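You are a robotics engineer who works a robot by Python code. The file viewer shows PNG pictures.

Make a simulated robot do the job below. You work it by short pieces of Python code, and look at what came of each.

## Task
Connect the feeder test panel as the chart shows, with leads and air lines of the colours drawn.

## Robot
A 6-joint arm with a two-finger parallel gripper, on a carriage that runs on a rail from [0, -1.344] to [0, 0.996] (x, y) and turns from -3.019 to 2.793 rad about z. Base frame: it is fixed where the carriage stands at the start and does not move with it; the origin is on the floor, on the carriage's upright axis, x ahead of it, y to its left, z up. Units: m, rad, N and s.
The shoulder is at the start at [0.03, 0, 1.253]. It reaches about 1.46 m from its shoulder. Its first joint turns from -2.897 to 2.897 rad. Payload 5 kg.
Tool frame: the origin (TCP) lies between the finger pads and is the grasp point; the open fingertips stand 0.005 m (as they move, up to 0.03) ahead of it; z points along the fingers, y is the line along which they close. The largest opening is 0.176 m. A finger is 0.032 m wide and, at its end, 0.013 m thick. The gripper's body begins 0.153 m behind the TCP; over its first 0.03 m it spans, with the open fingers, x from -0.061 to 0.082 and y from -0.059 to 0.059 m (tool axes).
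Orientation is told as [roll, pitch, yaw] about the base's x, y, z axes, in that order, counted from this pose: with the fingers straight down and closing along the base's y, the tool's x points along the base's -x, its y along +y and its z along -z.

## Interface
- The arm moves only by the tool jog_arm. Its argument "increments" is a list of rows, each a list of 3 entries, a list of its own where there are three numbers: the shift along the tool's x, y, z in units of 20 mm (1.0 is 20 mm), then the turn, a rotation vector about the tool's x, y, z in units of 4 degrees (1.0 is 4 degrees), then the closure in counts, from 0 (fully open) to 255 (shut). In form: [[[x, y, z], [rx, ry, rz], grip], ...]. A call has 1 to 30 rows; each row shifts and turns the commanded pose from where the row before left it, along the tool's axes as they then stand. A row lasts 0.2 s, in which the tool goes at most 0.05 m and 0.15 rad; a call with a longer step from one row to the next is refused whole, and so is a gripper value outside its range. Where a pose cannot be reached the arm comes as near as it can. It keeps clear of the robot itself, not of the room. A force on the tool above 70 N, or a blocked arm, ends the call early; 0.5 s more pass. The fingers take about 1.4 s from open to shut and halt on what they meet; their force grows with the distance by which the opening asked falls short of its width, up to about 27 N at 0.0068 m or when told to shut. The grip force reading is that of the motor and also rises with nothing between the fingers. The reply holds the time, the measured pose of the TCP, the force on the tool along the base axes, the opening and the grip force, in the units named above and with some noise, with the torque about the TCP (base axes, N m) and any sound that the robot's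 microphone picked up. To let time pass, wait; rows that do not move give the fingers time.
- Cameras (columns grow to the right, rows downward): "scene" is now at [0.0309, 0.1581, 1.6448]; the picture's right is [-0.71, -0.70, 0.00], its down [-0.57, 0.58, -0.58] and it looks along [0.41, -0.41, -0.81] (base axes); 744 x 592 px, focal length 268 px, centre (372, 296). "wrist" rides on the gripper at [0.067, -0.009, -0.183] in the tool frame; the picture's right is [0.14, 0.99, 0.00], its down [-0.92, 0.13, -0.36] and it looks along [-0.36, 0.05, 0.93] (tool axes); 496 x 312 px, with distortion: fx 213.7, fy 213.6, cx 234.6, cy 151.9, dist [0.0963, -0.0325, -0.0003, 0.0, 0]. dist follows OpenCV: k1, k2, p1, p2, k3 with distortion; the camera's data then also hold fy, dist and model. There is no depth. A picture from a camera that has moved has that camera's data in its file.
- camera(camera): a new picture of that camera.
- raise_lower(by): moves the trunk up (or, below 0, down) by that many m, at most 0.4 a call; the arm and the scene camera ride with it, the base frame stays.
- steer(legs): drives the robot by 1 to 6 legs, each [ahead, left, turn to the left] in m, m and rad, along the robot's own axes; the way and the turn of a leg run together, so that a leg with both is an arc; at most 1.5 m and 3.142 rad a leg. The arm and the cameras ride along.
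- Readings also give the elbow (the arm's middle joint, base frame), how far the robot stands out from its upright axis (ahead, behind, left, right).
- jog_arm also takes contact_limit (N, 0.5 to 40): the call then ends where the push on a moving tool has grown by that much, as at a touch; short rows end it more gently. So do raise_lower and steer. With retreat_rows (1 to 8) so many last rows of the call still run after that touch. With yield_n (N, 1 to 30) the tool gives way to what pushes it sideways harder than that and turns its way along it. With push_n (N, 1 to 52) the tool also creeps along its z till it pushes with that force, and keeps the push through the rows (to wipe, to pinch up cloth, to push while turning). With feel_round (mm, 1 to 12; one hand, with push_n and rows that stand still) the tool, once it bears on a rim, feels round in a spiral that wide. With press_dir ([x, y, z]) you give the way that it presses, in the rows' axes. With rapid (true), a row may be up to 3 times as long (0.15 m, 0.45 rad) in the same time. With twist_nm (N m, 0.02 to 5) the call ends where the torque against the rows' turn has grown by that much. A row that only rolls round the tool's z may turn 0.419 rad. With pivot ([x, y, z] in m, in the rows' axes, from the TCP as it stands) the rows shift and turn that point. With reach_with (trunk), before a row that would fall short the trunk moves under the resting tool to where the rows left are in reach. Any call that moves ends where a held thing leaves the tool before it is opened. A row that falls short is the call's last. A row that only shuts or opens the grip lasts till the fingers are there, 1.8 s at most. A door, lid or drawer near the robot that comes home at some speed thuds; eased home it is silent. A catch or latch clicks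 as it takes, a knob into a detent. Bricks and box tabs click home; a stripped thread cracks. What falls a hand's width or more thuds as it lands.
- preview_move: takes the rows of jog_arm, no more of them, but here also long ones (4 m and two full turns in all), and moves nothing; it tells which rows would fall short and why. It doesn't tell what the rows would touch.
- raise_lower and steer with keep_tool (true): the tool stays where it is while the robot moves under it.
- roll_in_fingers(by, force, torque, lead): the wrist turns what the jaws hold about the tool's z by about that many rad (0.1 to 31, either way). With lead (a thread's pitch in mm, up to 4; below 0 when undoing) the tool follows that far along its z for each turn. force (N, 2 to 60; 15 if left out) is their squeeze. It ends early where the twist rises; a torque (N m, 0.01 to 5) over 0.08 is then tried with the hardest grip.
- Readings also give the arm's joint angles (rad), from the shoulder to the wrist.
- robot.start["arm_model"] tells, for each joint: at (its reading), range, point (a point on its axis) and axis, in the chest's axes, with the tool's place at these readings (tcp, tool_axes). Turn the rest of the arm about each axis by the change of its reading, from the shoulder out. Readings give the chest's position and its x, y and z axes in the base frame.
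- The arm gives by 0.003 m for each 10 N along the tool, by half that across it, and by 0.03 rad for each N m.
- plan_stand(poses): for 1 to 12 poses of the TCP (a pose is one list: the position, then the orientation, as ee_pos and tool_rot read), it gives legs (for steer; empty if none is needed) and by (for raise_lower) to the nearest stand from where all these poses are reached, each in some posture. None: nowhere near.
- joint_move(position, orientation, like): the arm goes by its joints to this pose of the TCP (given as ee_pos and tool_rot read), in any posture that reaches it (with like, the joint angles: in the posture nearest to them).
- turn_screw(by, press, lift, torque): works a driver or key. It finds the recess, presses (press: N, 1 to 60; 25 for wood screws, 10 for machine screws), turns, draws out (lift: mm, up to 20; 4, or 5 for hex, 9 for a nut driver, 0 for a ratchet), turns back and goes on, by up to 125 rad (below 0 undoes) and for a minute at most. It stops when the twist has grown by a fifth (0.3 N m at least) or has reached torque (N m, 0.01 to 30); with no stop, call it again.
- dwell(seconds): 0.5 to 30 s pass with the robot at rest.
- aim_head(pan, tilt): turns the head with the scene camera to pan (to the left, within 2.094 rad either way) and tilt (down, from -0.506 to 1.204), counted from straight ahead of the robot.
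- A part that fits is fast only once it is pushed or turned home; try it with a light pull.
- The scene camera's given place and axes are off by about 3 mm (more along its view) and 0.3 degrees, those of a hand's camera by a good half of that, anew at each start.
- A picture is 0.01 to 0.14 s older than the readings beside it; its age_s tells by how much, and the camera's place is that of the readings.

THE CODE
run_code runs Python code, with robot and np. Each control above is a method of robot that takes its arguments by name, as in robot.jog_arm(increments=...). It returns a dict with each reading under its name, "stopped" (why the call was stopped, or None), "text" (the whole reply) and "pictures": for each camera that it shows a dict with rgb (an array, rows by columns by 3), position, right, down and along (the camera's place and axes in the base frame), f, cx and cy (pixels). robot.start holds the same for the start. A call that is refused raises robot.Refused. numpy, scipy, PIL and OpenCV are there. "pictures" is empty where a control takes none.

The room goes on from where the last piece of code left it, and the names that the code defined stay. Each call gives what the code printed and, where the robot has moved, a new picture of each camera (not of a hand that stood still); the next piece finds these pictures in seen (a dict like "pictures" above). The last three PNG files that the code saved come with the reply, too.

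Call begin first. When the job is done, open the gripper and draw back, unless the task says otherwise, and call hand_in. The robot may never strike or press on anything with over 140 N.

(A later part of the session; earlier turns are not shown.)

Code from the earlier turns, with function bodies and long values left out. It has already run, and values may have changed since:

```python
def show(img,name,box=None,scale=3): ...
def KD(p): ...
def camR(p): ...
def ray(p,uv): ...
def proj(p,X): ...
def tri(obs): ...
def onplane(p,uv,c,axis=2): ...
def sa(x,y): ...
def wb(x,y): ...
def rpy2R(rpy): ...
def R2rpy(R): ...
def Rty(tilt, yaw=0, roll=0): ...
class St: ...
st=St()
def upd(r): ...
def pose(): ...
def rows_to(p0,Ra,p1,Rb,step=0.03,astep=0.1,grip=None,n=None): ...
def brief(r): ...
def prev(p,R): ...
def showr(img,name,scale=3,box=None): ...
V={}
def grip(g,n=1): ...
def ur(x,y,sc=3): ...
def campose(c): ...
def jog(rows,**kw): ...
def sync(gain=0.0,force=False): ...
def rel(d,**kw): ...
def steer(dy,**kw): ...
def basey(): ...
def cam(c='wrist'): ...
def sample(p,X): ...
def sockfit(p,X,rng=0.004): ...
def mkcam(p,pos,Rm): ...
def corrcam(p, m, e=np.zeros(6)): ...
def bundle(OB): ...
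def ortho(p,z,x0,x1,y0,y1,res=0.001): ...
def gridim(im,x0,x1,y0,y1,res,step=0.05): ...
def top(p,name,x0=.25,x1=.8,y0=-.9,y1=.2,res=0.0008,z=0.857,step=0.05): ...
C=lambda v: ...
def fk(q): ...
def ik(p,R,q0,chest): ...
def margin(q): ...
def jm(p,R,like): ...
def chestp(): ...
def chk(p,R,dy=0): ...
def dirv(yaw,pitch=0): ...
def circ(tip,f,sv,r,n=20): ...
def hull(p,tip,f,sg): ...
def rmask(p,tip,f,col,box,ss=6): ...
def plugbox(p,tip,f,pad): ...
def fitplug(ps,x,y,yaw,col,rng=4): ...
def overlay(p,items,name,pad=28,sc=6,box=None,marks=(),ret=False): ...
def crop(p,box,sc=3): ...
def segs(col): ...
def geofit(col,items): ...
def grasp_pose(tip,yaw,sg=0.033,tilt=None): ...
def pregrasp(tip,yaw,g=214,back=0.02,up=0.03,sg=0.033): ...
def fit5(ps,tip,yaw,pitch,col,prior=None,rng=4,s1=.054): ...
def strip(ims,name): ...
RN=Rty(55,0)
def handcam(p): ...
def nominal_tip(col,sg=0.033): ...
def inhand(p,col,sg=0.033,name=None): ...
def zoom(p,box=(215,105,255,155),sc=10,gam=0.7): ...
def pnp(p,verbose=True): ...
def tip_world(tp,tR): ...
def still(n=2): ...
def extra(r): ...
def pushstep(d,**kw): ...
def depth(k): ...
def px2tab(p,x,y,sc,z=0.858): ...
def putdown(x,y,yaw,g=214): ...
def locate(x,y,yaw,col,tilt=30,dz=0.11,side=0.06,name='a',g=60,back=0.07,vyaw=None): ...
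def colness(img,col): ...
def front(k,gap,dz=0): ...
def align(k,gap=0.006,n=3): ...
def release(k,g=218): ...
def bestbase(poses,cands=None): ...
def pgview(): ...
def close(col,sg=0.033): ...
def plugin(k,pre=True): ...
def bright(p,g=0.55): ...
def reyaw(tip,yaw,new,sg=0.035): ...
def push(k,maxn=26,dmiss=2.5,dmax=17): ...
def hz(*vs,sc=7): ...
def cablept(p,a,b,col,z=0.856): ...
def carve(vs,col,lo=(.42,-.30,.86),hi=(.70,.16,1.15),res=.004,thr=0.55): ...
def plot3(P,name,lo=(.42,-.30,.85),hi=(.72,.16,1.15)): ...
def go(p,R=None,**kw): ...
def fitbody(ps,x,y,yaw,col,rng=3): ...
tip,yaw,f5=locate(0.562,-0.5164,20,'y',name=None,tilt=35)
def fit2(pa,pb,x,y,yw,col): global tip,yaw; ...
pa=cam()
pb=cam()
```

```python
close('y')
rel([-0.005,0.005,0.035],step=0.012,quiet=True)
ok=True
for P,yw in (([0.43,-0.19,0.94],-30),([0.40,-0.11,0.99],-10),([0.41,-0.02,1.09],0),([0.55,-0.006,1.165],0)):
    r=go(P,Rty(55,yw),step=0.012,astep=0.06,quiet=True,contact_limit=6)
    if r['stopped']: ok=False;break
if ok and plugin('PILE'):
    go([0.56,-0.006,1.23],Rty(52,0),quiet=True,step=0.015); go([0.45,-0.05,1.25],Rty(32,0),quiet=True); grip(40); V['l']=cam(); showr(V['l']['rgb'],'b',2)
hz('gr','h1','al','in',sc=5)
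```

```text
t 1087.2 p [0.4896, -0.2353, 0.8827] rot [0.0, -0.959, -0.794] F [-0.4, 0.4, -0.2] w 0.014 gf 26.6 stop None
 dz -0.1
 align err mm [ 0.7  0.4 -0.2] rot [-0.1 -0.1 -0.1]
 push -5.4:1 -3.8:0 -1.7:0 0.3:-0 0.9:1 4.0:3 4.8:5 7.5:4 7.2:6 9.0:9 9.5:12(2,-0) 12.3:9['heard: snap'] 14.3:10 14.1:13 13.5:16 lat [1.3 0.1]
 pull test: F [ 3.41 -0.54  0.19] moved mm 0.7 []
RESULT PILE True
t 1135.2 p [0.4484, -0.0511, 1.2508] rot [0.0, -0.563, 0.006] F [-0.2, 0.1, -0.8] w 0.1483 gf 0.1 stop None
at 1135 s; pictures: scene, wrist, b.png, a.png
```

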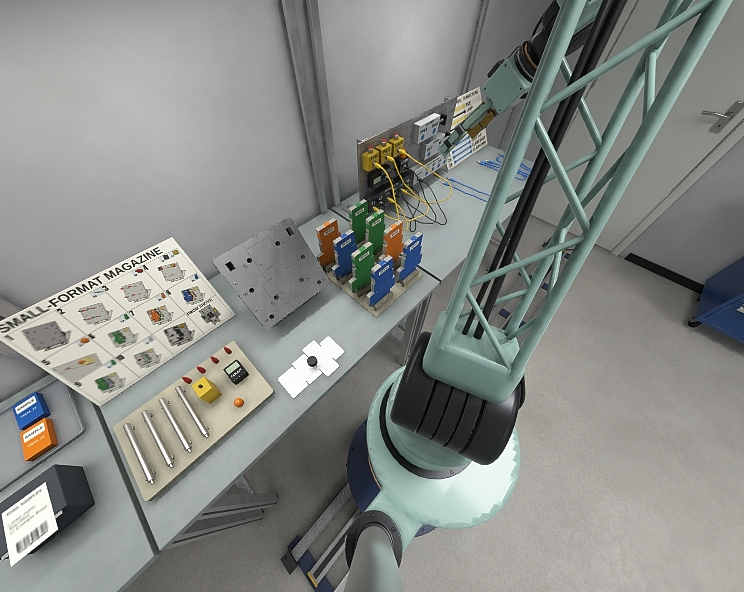

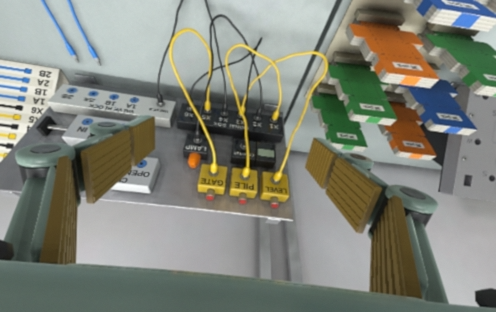

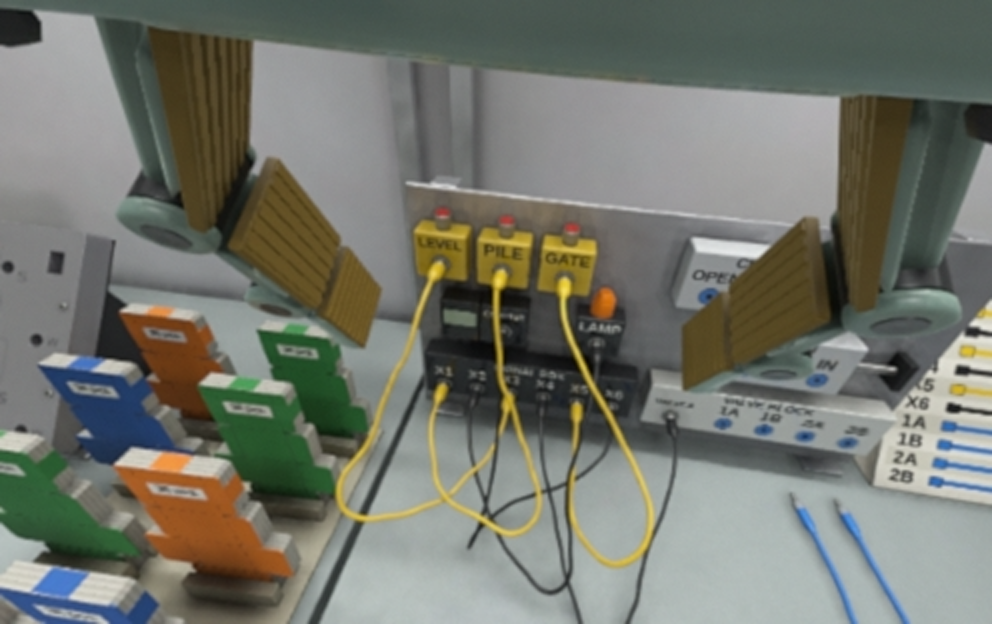

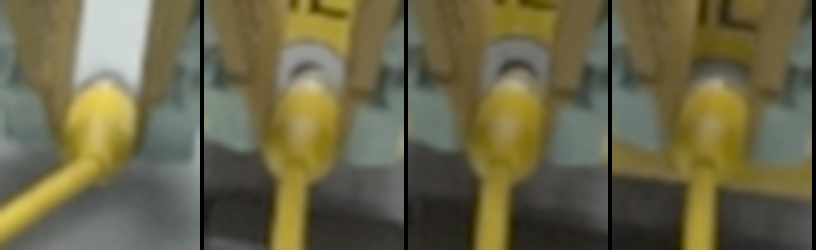

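```python
grip(120); go([0.46,-0.05,1.22],Rty(38,0),quiet=True); steer(0.20-basey())
def look2(x,y,yw,col,g=120,dz=0.11,tilt=35,side=0.045,xmax=0.60):
    c=np.array([x,y,0.858])-0.03*dirv(yw); f=dirv(yw); l=np.array([-f[1],f[0],0]); ps=[]
    for sgn in(1,-1):
        P=c-0.02*f+sgn*side*l+[0,0,dz]; P[0]=min(P[0],xmax)
        go(P,Rty(tilt,yw-sgn*10),grip=g,quiet=True); still(1); ps.append(cam())
    fit2(ps[0],ps[1],x,y,yw,col); return ps
go([0.50,-0.42,1.10],Rty(35,0),quiet=True); V['l']=cam(); top(V['l'],'b',.55,.72,-.52,-.36,0.0006,step=0.02)
ps=look2(0.677,-0.413,3,'b')
grip(216); pregrasp(tip,yaw,g=216,sg=0.032); V['pg']=cam(); pgview()
```

```text
t 1136.2 p [0.4484, -0.0511, 1.2508] rot [0.0, -0.563, 0.006] F [0.4, -0.4, -0.4] w 0.0937 gf 0.1 stop None
t 1140.1 p [0.4587, -0.4712, 1.2203] rot [-0.004, -0.665, 0.001] F [-0.3, -0.1, 0.1] w 0.0937 gf 0.0 stop None
 base [-0.0005, 0.1963, 1.2537]
flat [ 0.676  -0.4139  0.8568] 6.5 0.977 | body [ 0.676  -0.414   0.8568] 6.3 0.977 | 5dof [ 0.6773 -0.4139  0.8561] 6.4 1.6 [0.992 0.992]
(array([ 1.1 ,  1.07,  1.89, -1.35, -0.91,  0.23]), 0.68)
t 1146.3 p [0.5991, -0.4621, 0.9676] rot [-0.002, -0.611, 0.228] F [0.3, 0.4, 0.7] w 0.0264 gf 0.0 stop None
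t 1151.0 p [0.6282, -0.4191, 0.8828] rot [0.009, -0.962, 0.105] F [-0.2, -0.1, 0.0] w 0.0264 gf 0.1 stop None
at 1151 s; pictures: scene, wrist, b.png, a.png
```

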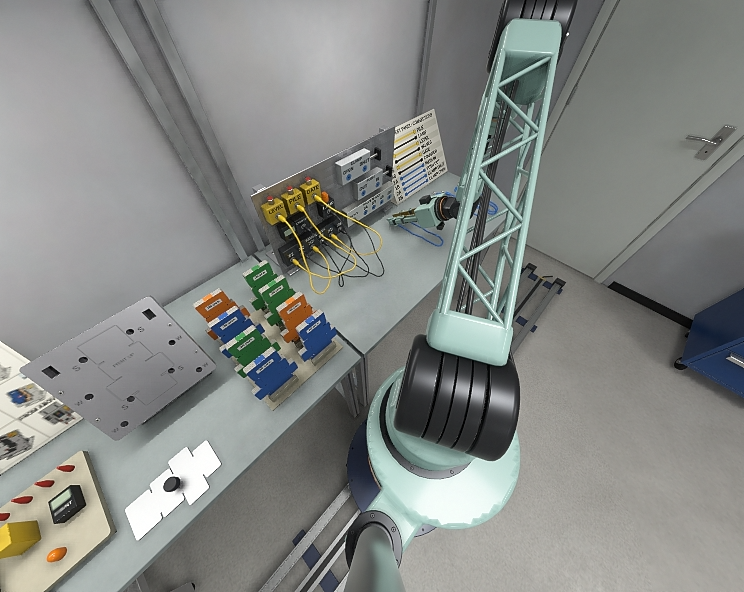

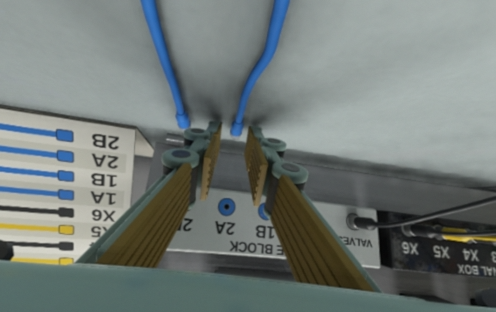

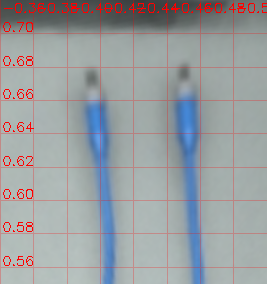

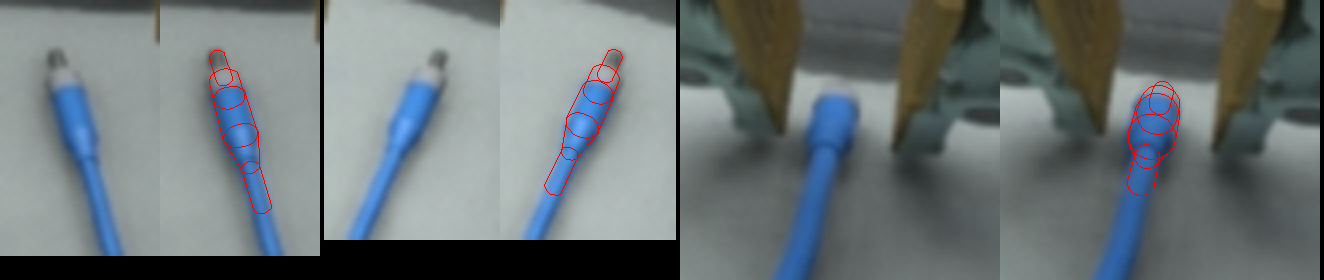

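```python
close('b',0.032)
rel([-0.005,0,0.04],step=0.012,quiet=True)
go([0.61,-0.37,0.97],RN,step=0.012,quiet=True)
if plugin('1B'):
    go([0.58,-0.38,1.05],Rty(50,0),quiet=True,step=0.015); go([0.50,-0.48,1.10],Rty(28,0),quiet=True); grip(60); V['l']=cam(); top(V['l'],'b',.38,.74,-.8,-.2,0.0008)
hz('gr','h1','al','in',sc=5)
```

```text
t 1151.7 p [0.6284, -0.419, 0.8828] rot [-0.003, -0.956, 0.113] F [-0.1, -0.9, 0.2] w 0.0119 gf 26.1 stop None
 dz -0.2
 align err mm [-0.6  0.7  0.1] rot [ 0.  -0.4 -0.1]
 push -3.8:-0 -2.3:-0 -0.5:1 0.8:5(2,-1) 3.2:3(2,-1) 5.3:3 7.2:3 6.9:6 8.4:9 10.1:9 13.3:8['heard: snap'] 13.5:12 13.7:16 lat [ 0.9 -0.6]
 pull test: F [ 4.84 -2.22 -1.05] moved mm -0.4 []
RESULT 1B True
t 1179.8 p [0.4997, -0.4802, 1.099] rot [-0.001, -0.486, 0.002] F [-0.1, 0.8, 0.1] w 0.1344 gf 0.1 stop None
at 1180 s; pictures: scene, wrist, b.png, a.png
```

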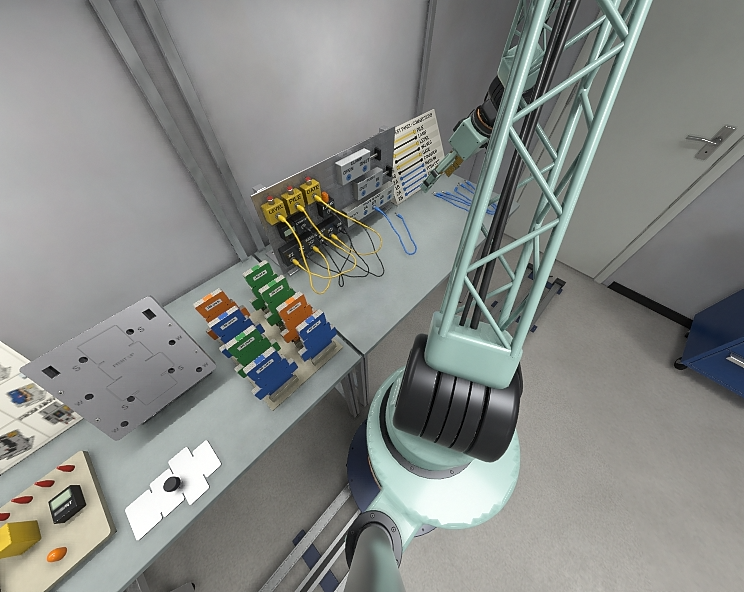

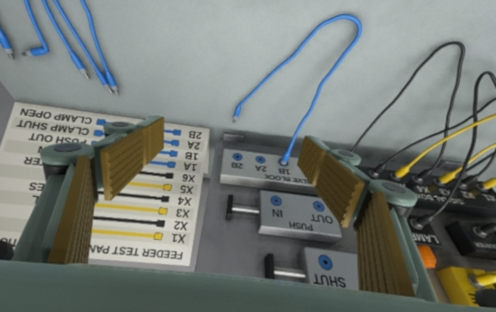

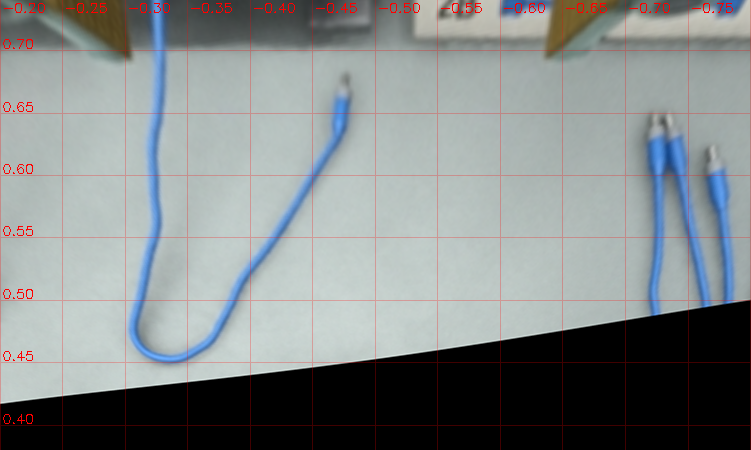

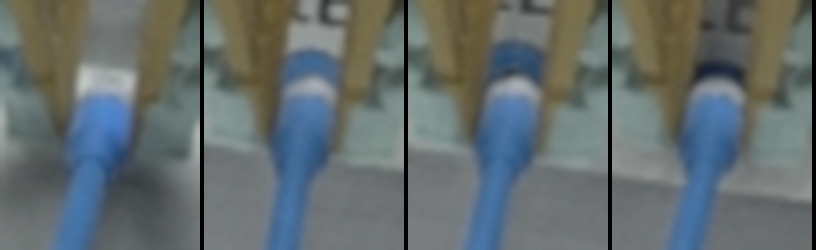

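```python
grip(120); steer(-0.10-basey())
go([0.43,-0.78,1.10],Rty(18,0),quiet=True,grip=20); still(1); V['l']=cam(); top(V['l'],'b',.30,.70,-.98,-.6,0.0006)
```

```text
t 1180.6 p [0.4998, -0.4802, 1.099] rot [-0.001, -0.486, 0.002] F [-0.2, 0.1, -0.1] w 0.0932 gf 0.1 stop None
t 1183.0 p [0.4986, -0.7773, 1.0995] rot [-0.001, -0.485, -0.001] F [-0.4, -0.2, 0.7] w 0.0932 gf 0.1 stop None
 base [0.0003, -0.0994, 1.2528]
at 1185 s; pictures: scene, wrist, b.png
```

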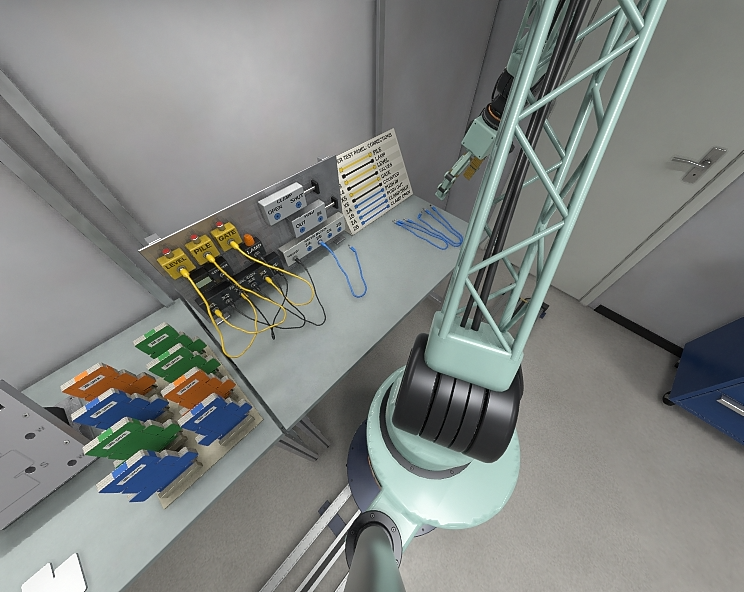

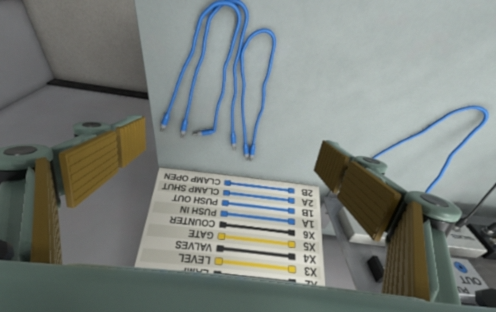

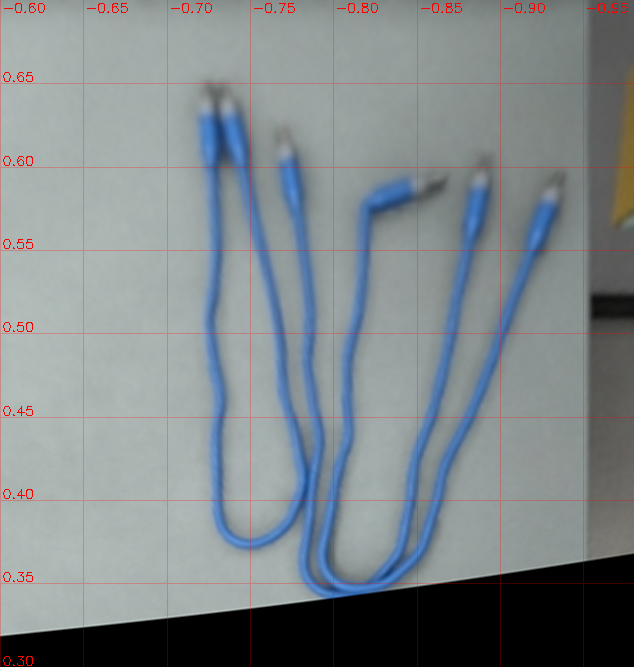

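```python
go([0.50,-0.73,0.97],Rty(38,0),quiet=True,grip=180); still(1); V['l']=cam()
A,B=cablept(V['l'],(0.525,-0.727),(0.555,-0.729),'b',0.854); cpt=(A+B)/2; print(A,B)
gp,gR=grasp_pose(cpt,0,0.0); gp[2]=0.8817
grip(230); go(gp+[-0.015,0,0.03],gR,quiet=True,step=0.02); go(gp+[0,0,0.007],gR,quiet=True,step=0.01,contact_limit=5); go(gp,gR,step=0.003,contact_limit=4,gain=0); V['pg']=cam()
r=grip(255)
if 0.001<r['gripper_width']<0.008:
    go(st.cp+[0,0.005,0.075],step=0.01,quiet=True)
    go([0.55,-0.62,0.955],Rty(55,8),step=0.01,quiet=True); V['h1']=cam()
    for P in ([0.55,-0.62,0.945],[0.535,-0.622,0.93],[0.515,-0.625,0.905],[0.505,-0.627,0.886]): go(P,step=0.006,quiet=True)
    grip(222); rel([-0.01,0,0.04],quiet=True,step=0.012)
    go([0.52,-0.64,1.02],Rty(32,0),quiet=True,grip=100); still(1); V['l']=cam(); top(V['l'],'b',.5,.72,-.82,-.52,0.0006,step=0.02)
```

```text
[ 0.5251 -0.7259  0.854 ] [ 0.5551 -0.7281  0.854 ]
t 1187.2 p [0.5007, -0.7305, 0.9717] rot [-0.004, -0.661, 0.006] F [0.9, 0.2, -0.8] w 0.0174 gf 0.0 stop None
t 1190.9 p [0.5253, -0.7271, 0.88] rot [0.003, -0.958, 0.001] F [0.1, -0.4, 0.0] w 0.0174 gf 0.1 stop None
t 1191.6 p [0.5251, -0.7271, 0.8805] rot [0.004, -0.959, -0.011] F [0.1, 1.0, 1.8] w 0.0043 gf 25.9 stop None
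t 1203.1 p [0.5049, -0.6276, 0.8855] rot [-0.002, -0.96, 0.137] F [-0.4, -0.4, 0.8] w 0.0224 gf 0.1 stop None
at 1206 s; pictures: scene, wrist, b.png
```

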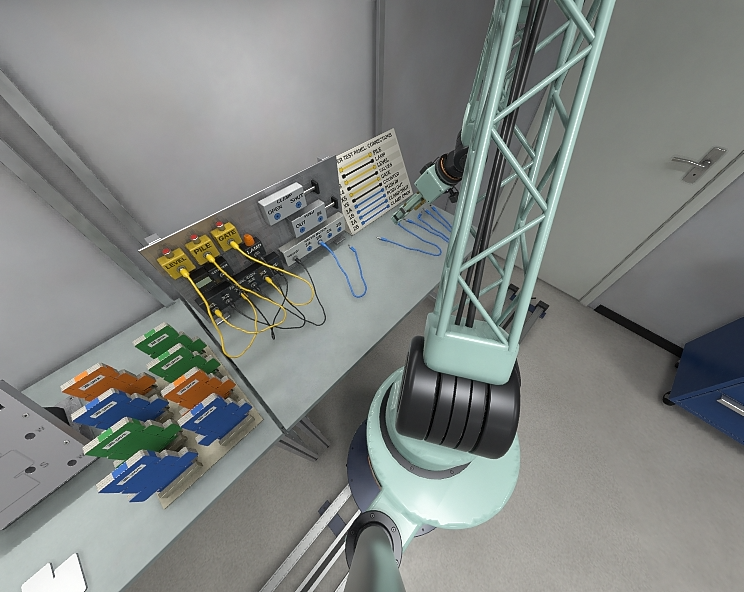

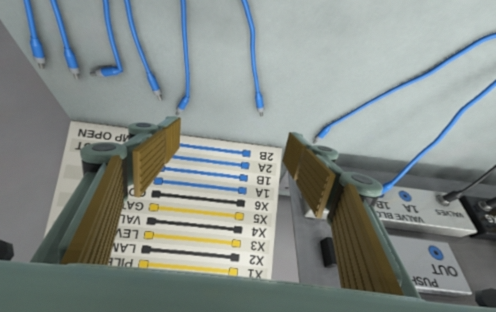

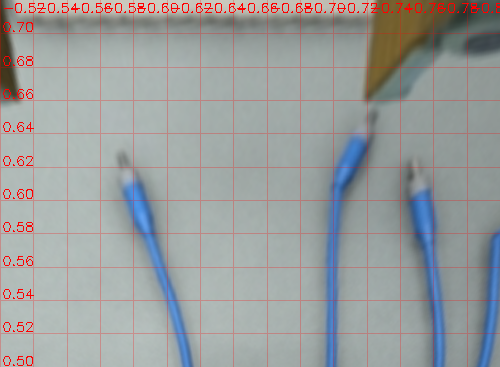

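```python
steer(0.10-basey(),keep_tool=True)
ps=look2(0.627,-0.593,18,'b')
grip(216); pregrasp(tip,yaw,g=216,sg=0.032); V['pg']=cam(); pgview()
```

```text
t 1210.9 p [0.5208, -0.6414, 1.0196] rot [-0.001, -0.563, 0.0] F [0.1, 0.4, -0.2] w 0.1069 gf 0.1 stop None
 base [0.0016, 0.0991, 1.2538]
flat [ 0.6266 -0.5929  0.8568] 19.5 0.991 | body [ 0.6267 -0.5931  0.8568] 19.1 0.99 | 5dof [ 0.6268 -0.5929  0.8572] 19.4 1.3 [0.993 0.991]
(array([ 1.22,  1.15,  1.56, -1.85, -1.02,  0.52]), 0.91)
t 1215.0 p [0.5934, -0.6531, 0.9686] rot [0.001, -0.616, 0.49] F [-0.1, 0.3, 0.3] w 0.0266 gf 0.1 stop None
t 1219.4 p [0.5821, -0.6094, 0.8826] rot [-0.001, -0.958, 0.336] F [-0.8, 0.1, 0.0] w 0.0266 gf 0.1 stop None
at 1219 s; pictures: scene, wrist, a.png
```

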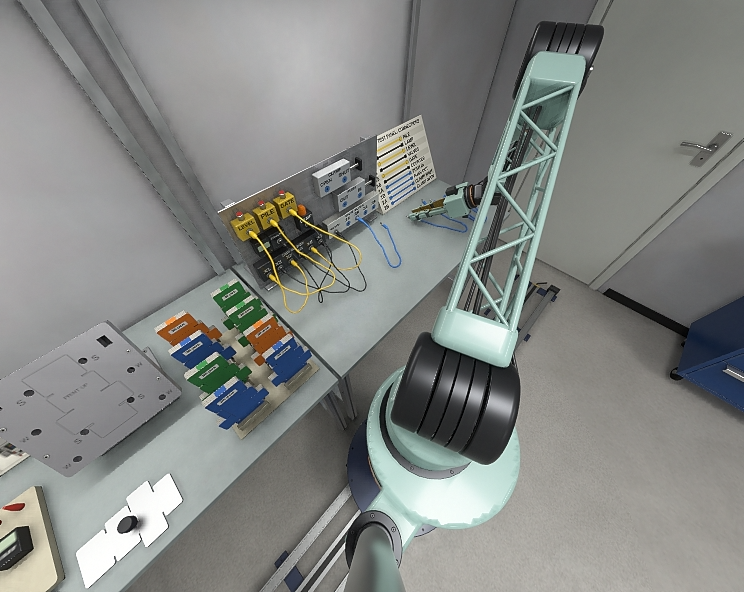

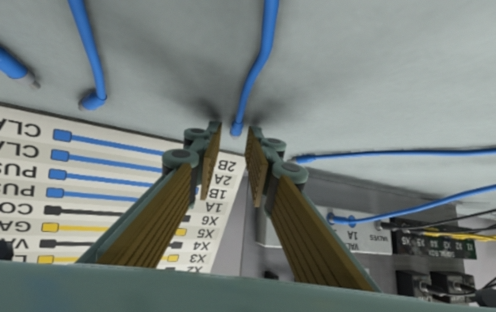

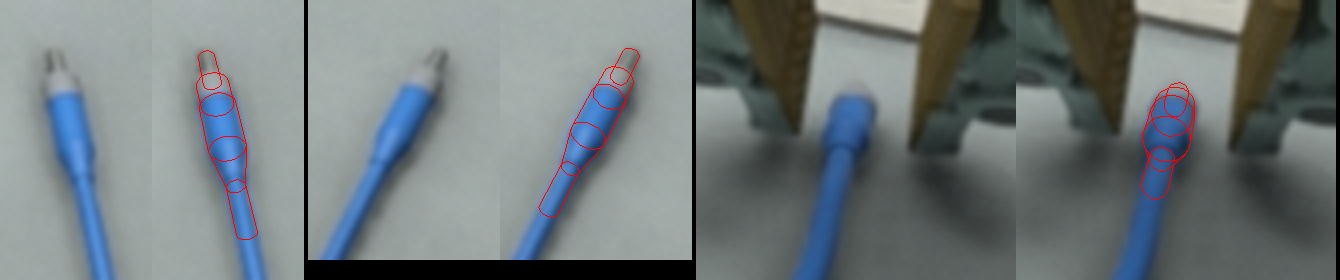

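```python
close('b',0.032)
rel([-0.005,0,0.04],step=0.012,quiet=True)
go([0.55,-0.52,1.06],RN,step=0.012,quiet=True)
steer(0.20); go([0.56,-0.305,1.04],RN,step=0.01,quiet=True); go([0.61,-0.309,0.985],RN,step=0.01,quiet=True)
if plugin('1A'):
    go([0.58,-0.32,1.06],Rty(50,0),quiet=True,step=0.015); go([0.50,-0.50,1.10],Rty(28,0),quiet=True); grip(60); V['l']=cam(); top(V['l'],'b',.38,.74,-.85,-.2,0.0008)
hz('gr','h1','al','in',sc=5)
```

```text
t 1220.1 p [0.5825, -0.6093, 0.8825] rot [-0.001, -0.958, 0.336] F [-0.5, 0.2, 0.6] w 0.0122 gf 27.1 stop None
 dz -0.4
t 1226.9 p [0.5508, -0.3187, 1.0597] rot [0.0, -0.965, 0.002] F [-0.3, 0.6, -0.5] w 0.0122 gf 26.5 stop None
 base [0.0002, 0.299, 1.2538]
 align err mm [ 0.3  0.2 -0.1] rot [-0.2 -0.2 -0.1]
 push -4.0:0 -2.5:-0 -0.3:0 1.7:2 2.5:3 5.2:3 6.5:4(2,-0) 7.0:6 8.3:9 8.7:11 11.9:9['heard: snap'] 12.8:10 12.8:12 12.8:16 lat [ 1.1 -0.4]
 pull test: F [ 4.9  -1.44 -0.89] moved mm -0.2 []
RESULT 1A True
t 1256.8 p [0.5018, -0.5003, 1.1009] rot [0.001, -0.485, -0.003] F [0.3, -0.1, 0.7] w 0.1342 gf 0.1 stop None
at 1257 s; pictures: scene, wrist, b.png, a.png
```

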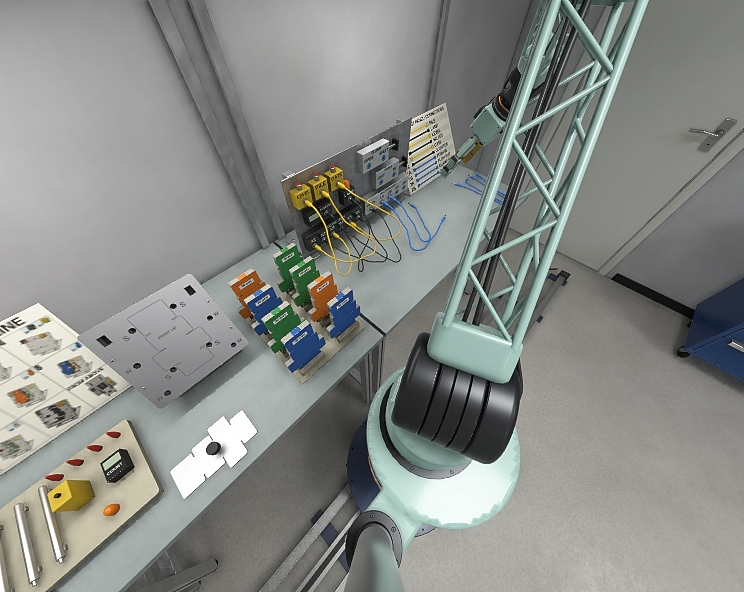

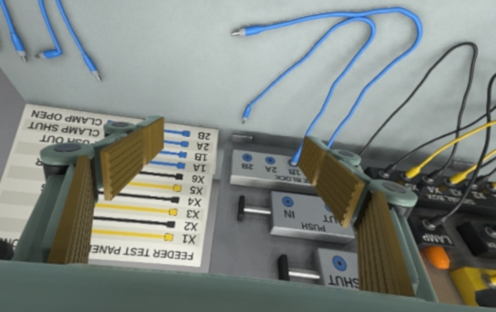

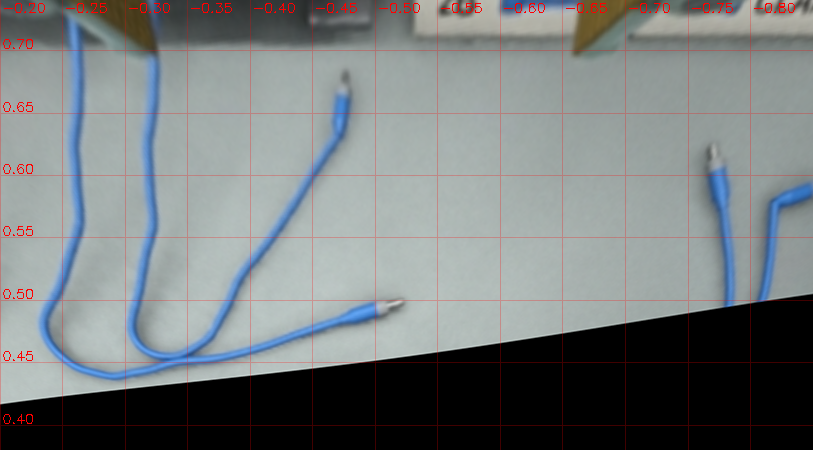

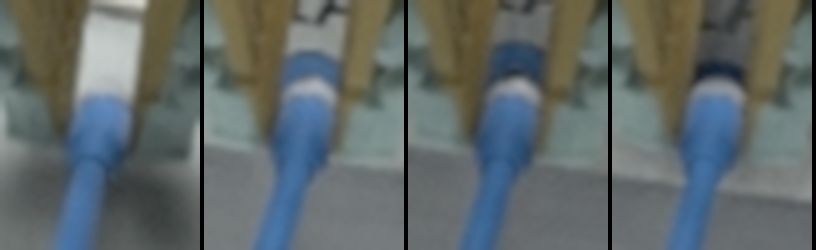

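```python
ps=look2(0.68,-0.477,-8,'b',dz=0.12)
grip(216); pregrasp(tip,yaw,g=216,sg=0.032); V['pg']=cam(); pgview()
```

```text
flat [ 0.6791 -0.4795  0.8568] -15.1 0.925 | body [ 0.6804 -0.4752  0.8568] -7.1 0.99 | 5dof [ 0.6802 -0.4763  0.8579] -9.3 2.3 [0.978 0.984]
(array([ 1.15,  1.11,  1.68, -1.29, -0.82,  0.42]), 0.89)
t 1261.3 p [0.6006, -0.5151, 0.9783] rot [0.003, -0.604, 0.036] F [0.4, -0.5, -0.6] w 0.0263 gf 0.1 stop None
t 1265.2 p [0.6335, -0.4697, 0.8836] rot [-0.008, -0.959, -0.118] F [-0.2, 0.3, 0.2] w 0.0263 gf 0.0 stop None
at 1265 s; pictures: scene, wrist, a.png
```

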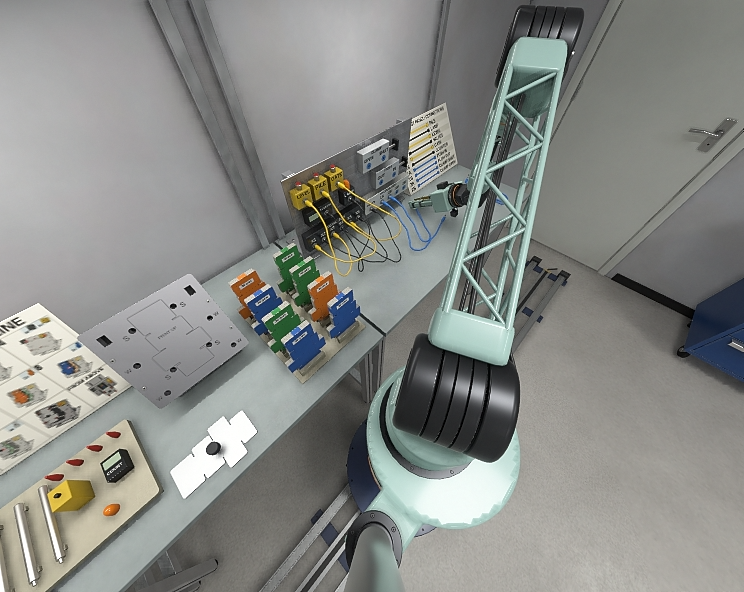

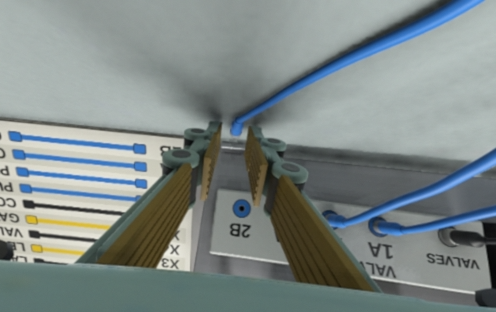

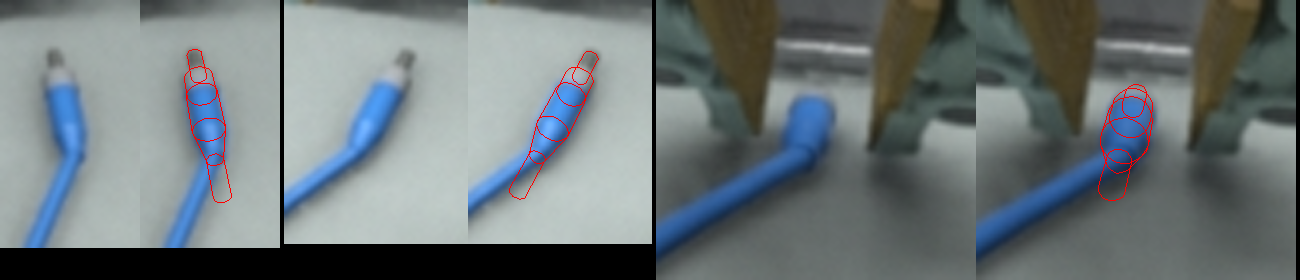

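```python
close('b',0.032)
rel([-0.01,0,0.04],step=0.012,quiet=True)
go([0.60,-0.45,1.05],RN,step=0.012,quiet=True); go([0.60,-0.31,1.07],RN,step=0.012,quiet=True)
if plugin('OUT'):
    go([0.58,-0.31,1.14],Rty(50,0),quiet=True,step=0.015); go([0.48,-0.48,1.14],Rty(28,0),quiet=True); grip(60); V['l']=cam(); top(V['l'],'b',.38,.74,-.7,-.2,0.0008)
hz('gr','h1','al','in',sc=5)
```

```text
t 1266.0 p [0.6335, -0.4696, 0.8837] rot [-0.008, -0.959, -0.118] F [-0.1, 0.0, -0.2] w 0.0125 gf 27.4 stop None
 dz -0.7
 align err mm [-0.9  0.2 -0.6] rot [-0.1 -0.  -0.2]
 push -3.4:0 -1.3:0 0.5:0 2.3:2 4.0:5 6.0:3 6.8:6 7.4:8 8.5:10(2,1) 10.8:11 11.9:10['heard: snap'] 12.9:10 13.2:13 13.4:15 13.5:19(2,0) lat [ 0.6 -0.4]
 pull test: F [ 5.2  -1.68 -0.73] moved mm -0.2 []
RESULT OUT True
t 1298.7 p [0.4803, -0.4805, 1.1399] rot [0.004, -0.488, 0.001] F [-0.5, 0.8, 0.2] w 0.1342 gf 0.1 stop None
at 1299 s; pictures: scene, wrist, b.png, a.png
```

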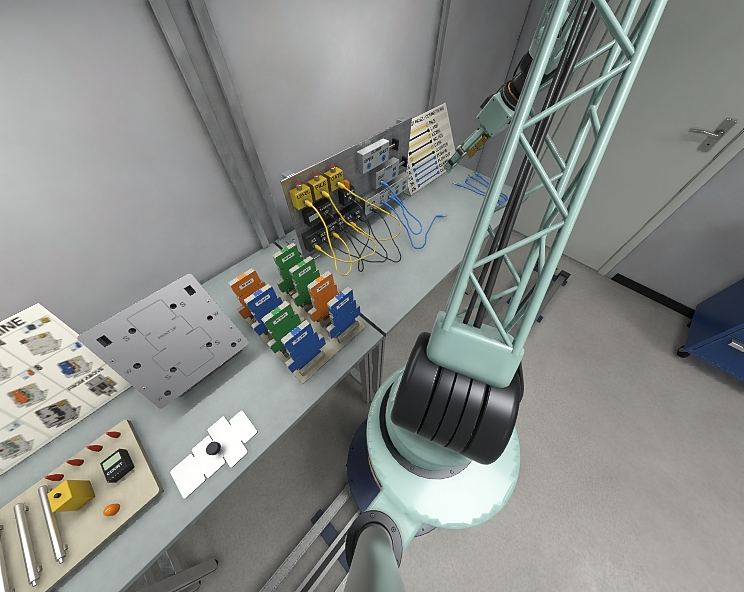

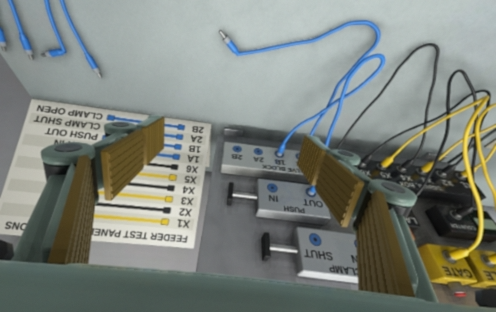

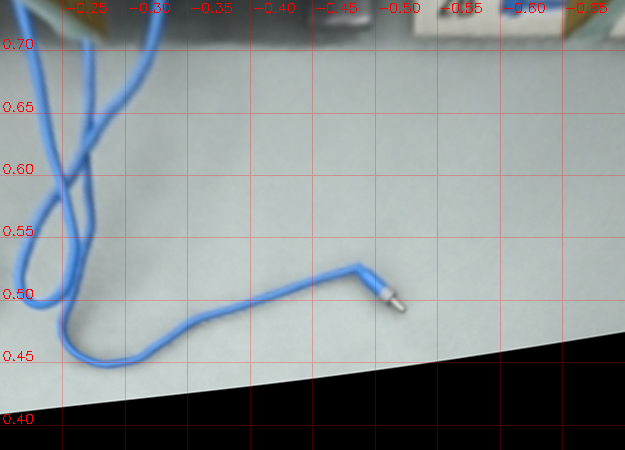

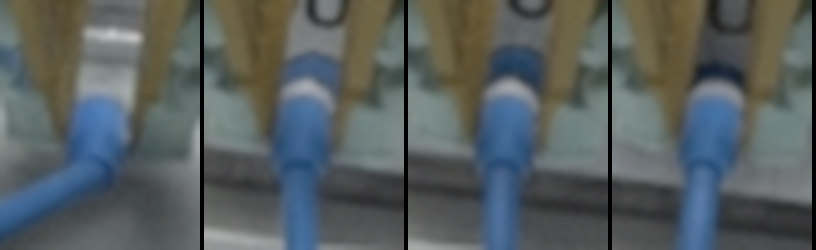

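```python
go([0.47,-0.43,1.0],Rty(36,-40),quiet=True,grip=180); still(1); V['l']=cam()
A,B=cablept(V['l'],(0.508,-0.425),(0.517,-0.455),'b',0.854); cpt=(A+B)/2; print(A,B)
cy=-52; gp,gR=grasp_pose(cpt,cy,0.0); gp[2]=0.882; print(chk(gp,gR))
grip(214); go(gp-0.015*dirv(cy)+[0,0,0.03],gR,quiet=True,step=0.02); go(gp+[0,0,0.007],gR,quiet=True,step=0.01,contact_limit=5); go(gp,gR,step=0.003,contact_limit=4,gain=0); V['pg']=cam()
r=grip(255)
if 0.001<r['gripper_width']<0.009:
    go(st.cp+[0,0,0.07],step=0.01,quiet=True)
    go([0.60,-0.44,0.955],Rty(55,-22),step=0.01,astep=0.05,quiet=True); V['h1']=cam()
    for P in ([0.61,-0.443,0.945],[0.595,-0.438,0.93],[0.575,-0.432,0.905],[0.565,-0.429,0.886]): go(P,step=0.006,quiet=True)
    grip(222); rel([-0.01,0,0.04],quiet=True,step=0.012)
    go([0.54,-0.45,1.03],Rty(32,-5),quiet=True,grip=120); still(1); V['l']=cam(); top(V['l'],'b',.5,.72,-.58,-.3,0.0006,step=0.02)
```

```text
[ 0.5073 -0.4252  0.854 ] [ 0.5178 -0.4548  0.854 ]
(array([ 1.04,  1.04,  2.17, -0.12, -1.02, -0.01]), 0.4)
t 1302.0 p [0.4701, -0.4293, 0.999] rot [-0.003, -0.631, -0.694] F [0.1, 0.4, 1.0] w 0.0279 gf 0.1 stop None
t 1306.1 p [0.504, -0.4283, 0.8823] rot [-0.005, -0.961, -0.901] F [-0.5, 0.4, -0.9] w 0.0283 gf 0.1 stop None
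t 1306.9 p [0.5042, -0.4281, 0.8823] rot [-0.005, -0.961, -0.901] F [-0.5, 0.1, -0.1] w 0.0045 gf 27.1 stop None
t 1318.2 p [0.5652, -0.4294, 0.885] rot [-0.004, -0.96, -0.387] F [-0.7, 0.0, 0.0] w 0.0225 gf 0.1 stop None
at 1322 s; pictures: scene, wrist, b.png
```

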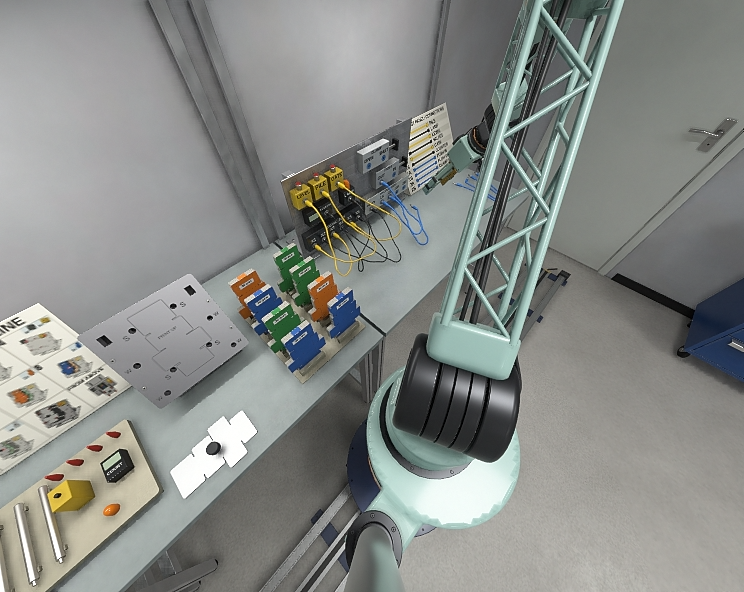

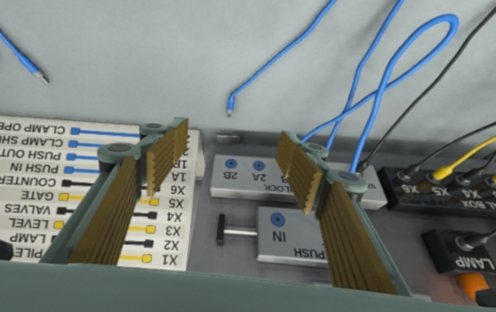

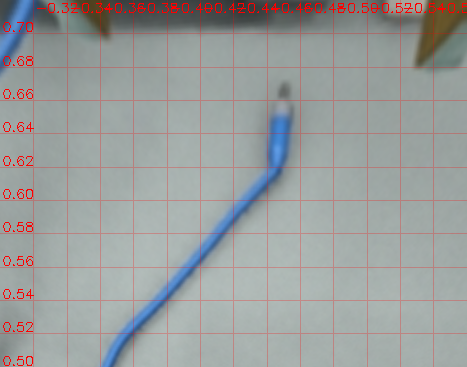

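```python
ps=look2(0.668,-0.471,-6,'b',dz=0.12,g=150,side=0.03)
grip(216); pregrasp(tip,yaw,g=216,sg=0.032); V['pg']=cam(); pgview()
```

```text
flat [ 0.6661 -0.4753  0.8568] -16.8 0.883 | body [ 0.6676 -0.4699  0.8568] -6.8 0.99 | 5dof [ 0.6668 -0.4712  0.8591] -9.4 3.3 [0.97  0.978]
(array([ 1.16,  1.11,  1.7 , -1.29, -0.83,  0.4 ]), 0.87)
t 1325.3 p [0.6006, -0.4948, 0.9766] rot [0.005, -0.614, 0.071] F [0.2, 0.0, 0.4] w 0.0263 gf 0.0 stop None
t 1329.3 p [0.6213, -0.4639, 0.8836] rot [0.001, -0.964, -0.12] F [-0.4, 0.1, -0.2] w 0.0263 gf 0.0 stop None
at 1329 s; pictures: scene, wrist, a.png
```

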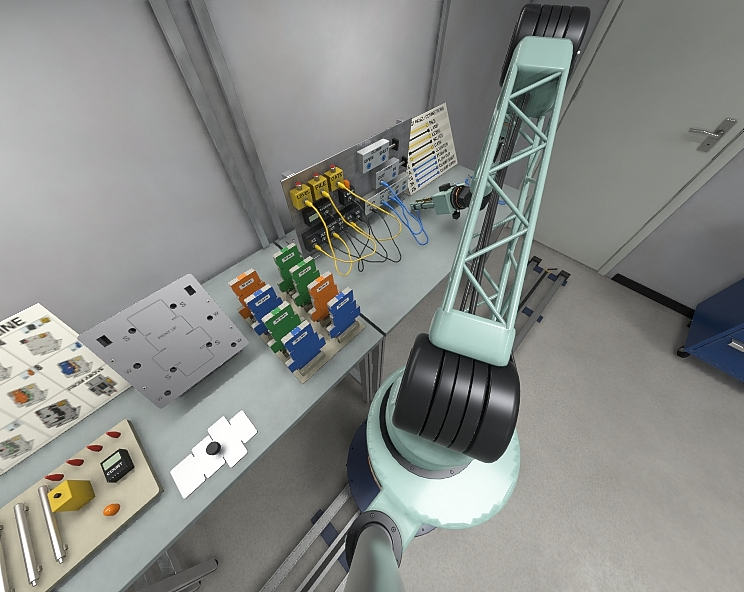

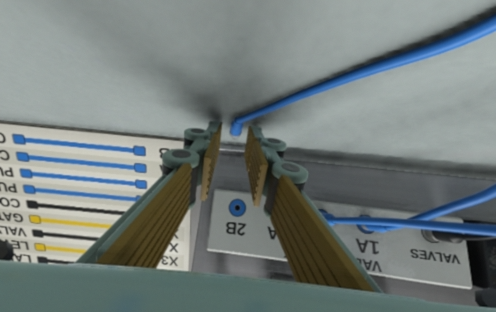

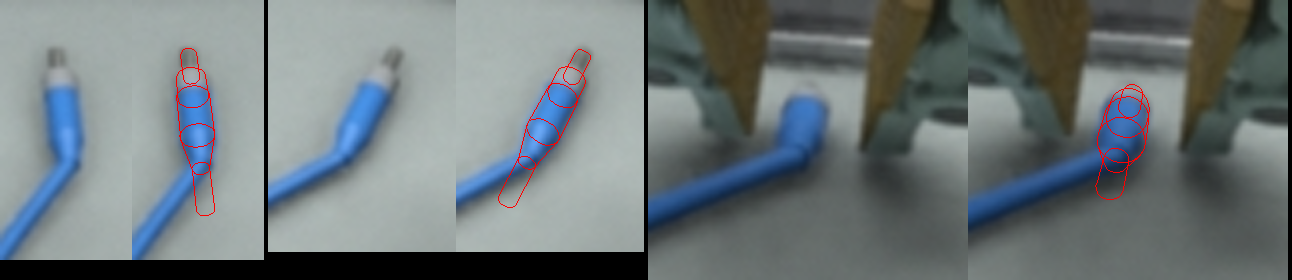

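```python
close('b',0.032)
rel([-0.01,0,0.04],step=0.012,quiet=True)
go([0.60,-0.44,1.05],RN,step=0.012,quiet=True); go([0.60,-0.385,1.07],RN,step=0.012,quiet=True)
if plugin('IN'):
    go([0.58,-0.385,1.14],Rty(50,0),quiet=True,step=0.015); go([0.48,-0.42,1.16],Rty(32,0),quiet=True); grip(40); V['l']=cam(); showr(V['l']['rgb'],'b',2)
hz('gr','h1','al','in',sc=5)
```

```text
t 1330.1 p [0.6212, -0.4639, 0.8836] rot [0.001, -0.964, -0.12] F [-0.7, 0.7, 0.6] w 0.012 gf 26.6 stop None
 dz -0.6
 align err mm [-0.4 -0.5  0.7] rot [-0.  -0.1  0.1]
 push -3.5:0 -1.9:0 0.5:-0 1.4:2 3.5:3 4.8:3 6.6:3 7.9:5 8.7:7 9.4:10 10.1:12 13.2:10['heard: snap'] 14.1:11 14.2:15 14.3:16 lat [ 1.1 -0.5]
 pull test: F [ 4.6  -1.91 -0.58] moved mm -0.1 []
RESULT IN True
t 1362.1 p [0.48, -0.4202, 1.1601] rot [0.004, -0.554, 0.0] F [-0.6, -0.8, -0.1] w 0.1479 gf 0.0 stop None
at 1362 s; pictures: scene, wrist, b.png, a.png
```

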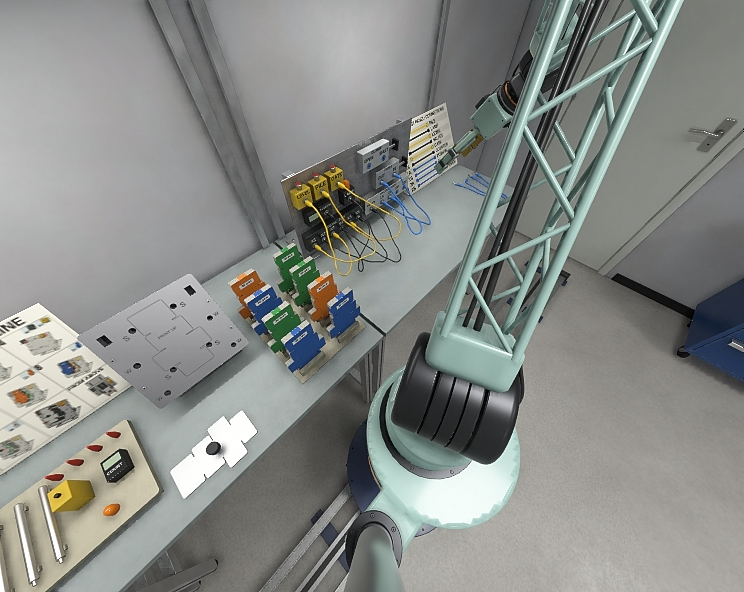

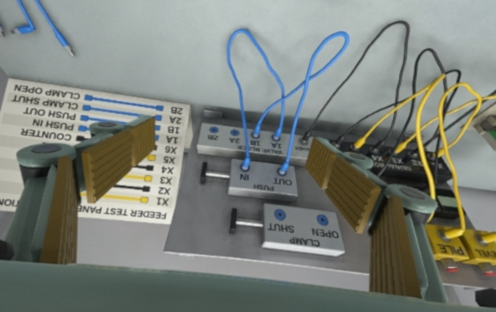

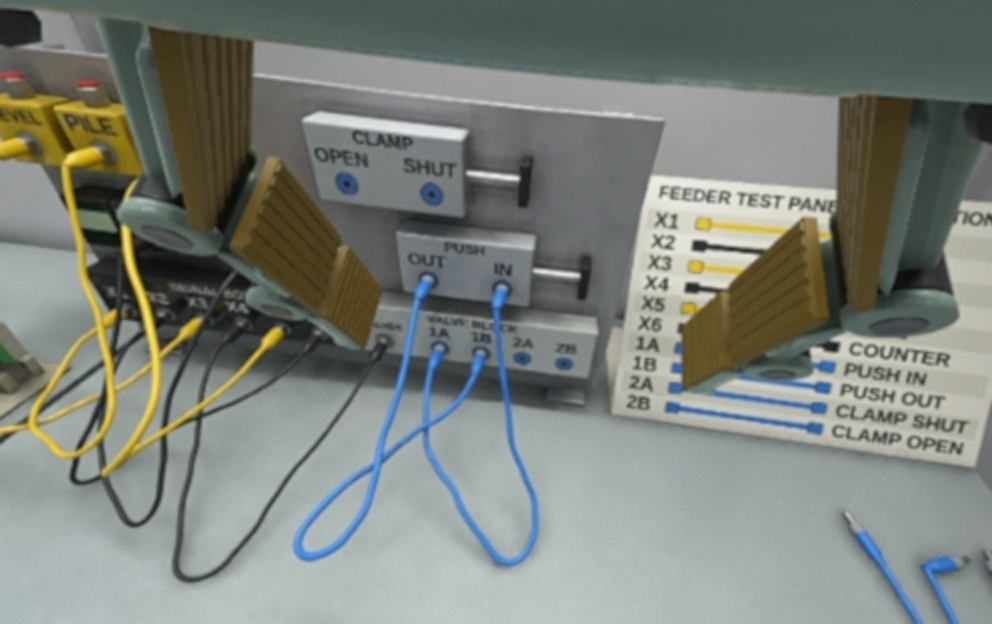

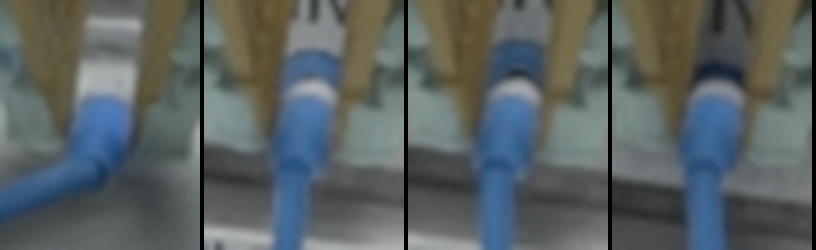

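```python
grip(120); go([0.48,-0.44,1.14],Rty(36,-10),quiet=True); steer(-0.12-basey())
print(chk(*grasp_pose(np.array([0.592,-0.866,0.858]),-72)))
ps=look2(0.592,-0.866,-72,'b',dz=0.12,g=150,side=0.03)
grip(216); pregrasp(tip,yaw,g=216,sg=0.032); V['pg']=cam(); pgview()
```

```text
t 1363.1 p [0.4801, -0.4203, 1.16] rot [0.004, -0.554, 0.0] F [-0.2, 0.3, 0.1] w 0.093 gf 0.1 stop None
t 1366.9 p [0.481, -0.863, 1.1409] rot [0.001, -0.629, -0.173] F [-0.3, 0.3, 0.2] w 0.0936 gf 0.0 stop None
 base [0.0004, -0.1234, 1.2539]
(array([ 0.76,  1.04,  2.08,  0.5 , -0.94, -0.01]), 0.48)
flat [ 0.5954 -0.8601  0.8568] -62.8 0.726 | body [ 0.592  -0.862   0.8568] -70.0 0.989 | 5dof [ 0.5933 -0.8609  0.8608] -67.0 7.5 [0.95  0.919]
(array([ 0.77,  1.04,  2.1 ,  0.45, -0.96, -0.  ]), 0.46)
t 1374.2 p [0.548, -0.8259, 0.9777] rot [0.002, -0.613, -1.084] F [0.7, -0.1, 0.3] w 0.0262 gf 0.1 stop None
t 1379.1 p [0.576, -0.8158, 0.882] rot [-0.006, -0.959, -1.222] F [-0.3, 0.8, -0.9] w 0.0262 gf 0.1 stop None
at 1379 s; pictures: scene, wrist, a.png
```

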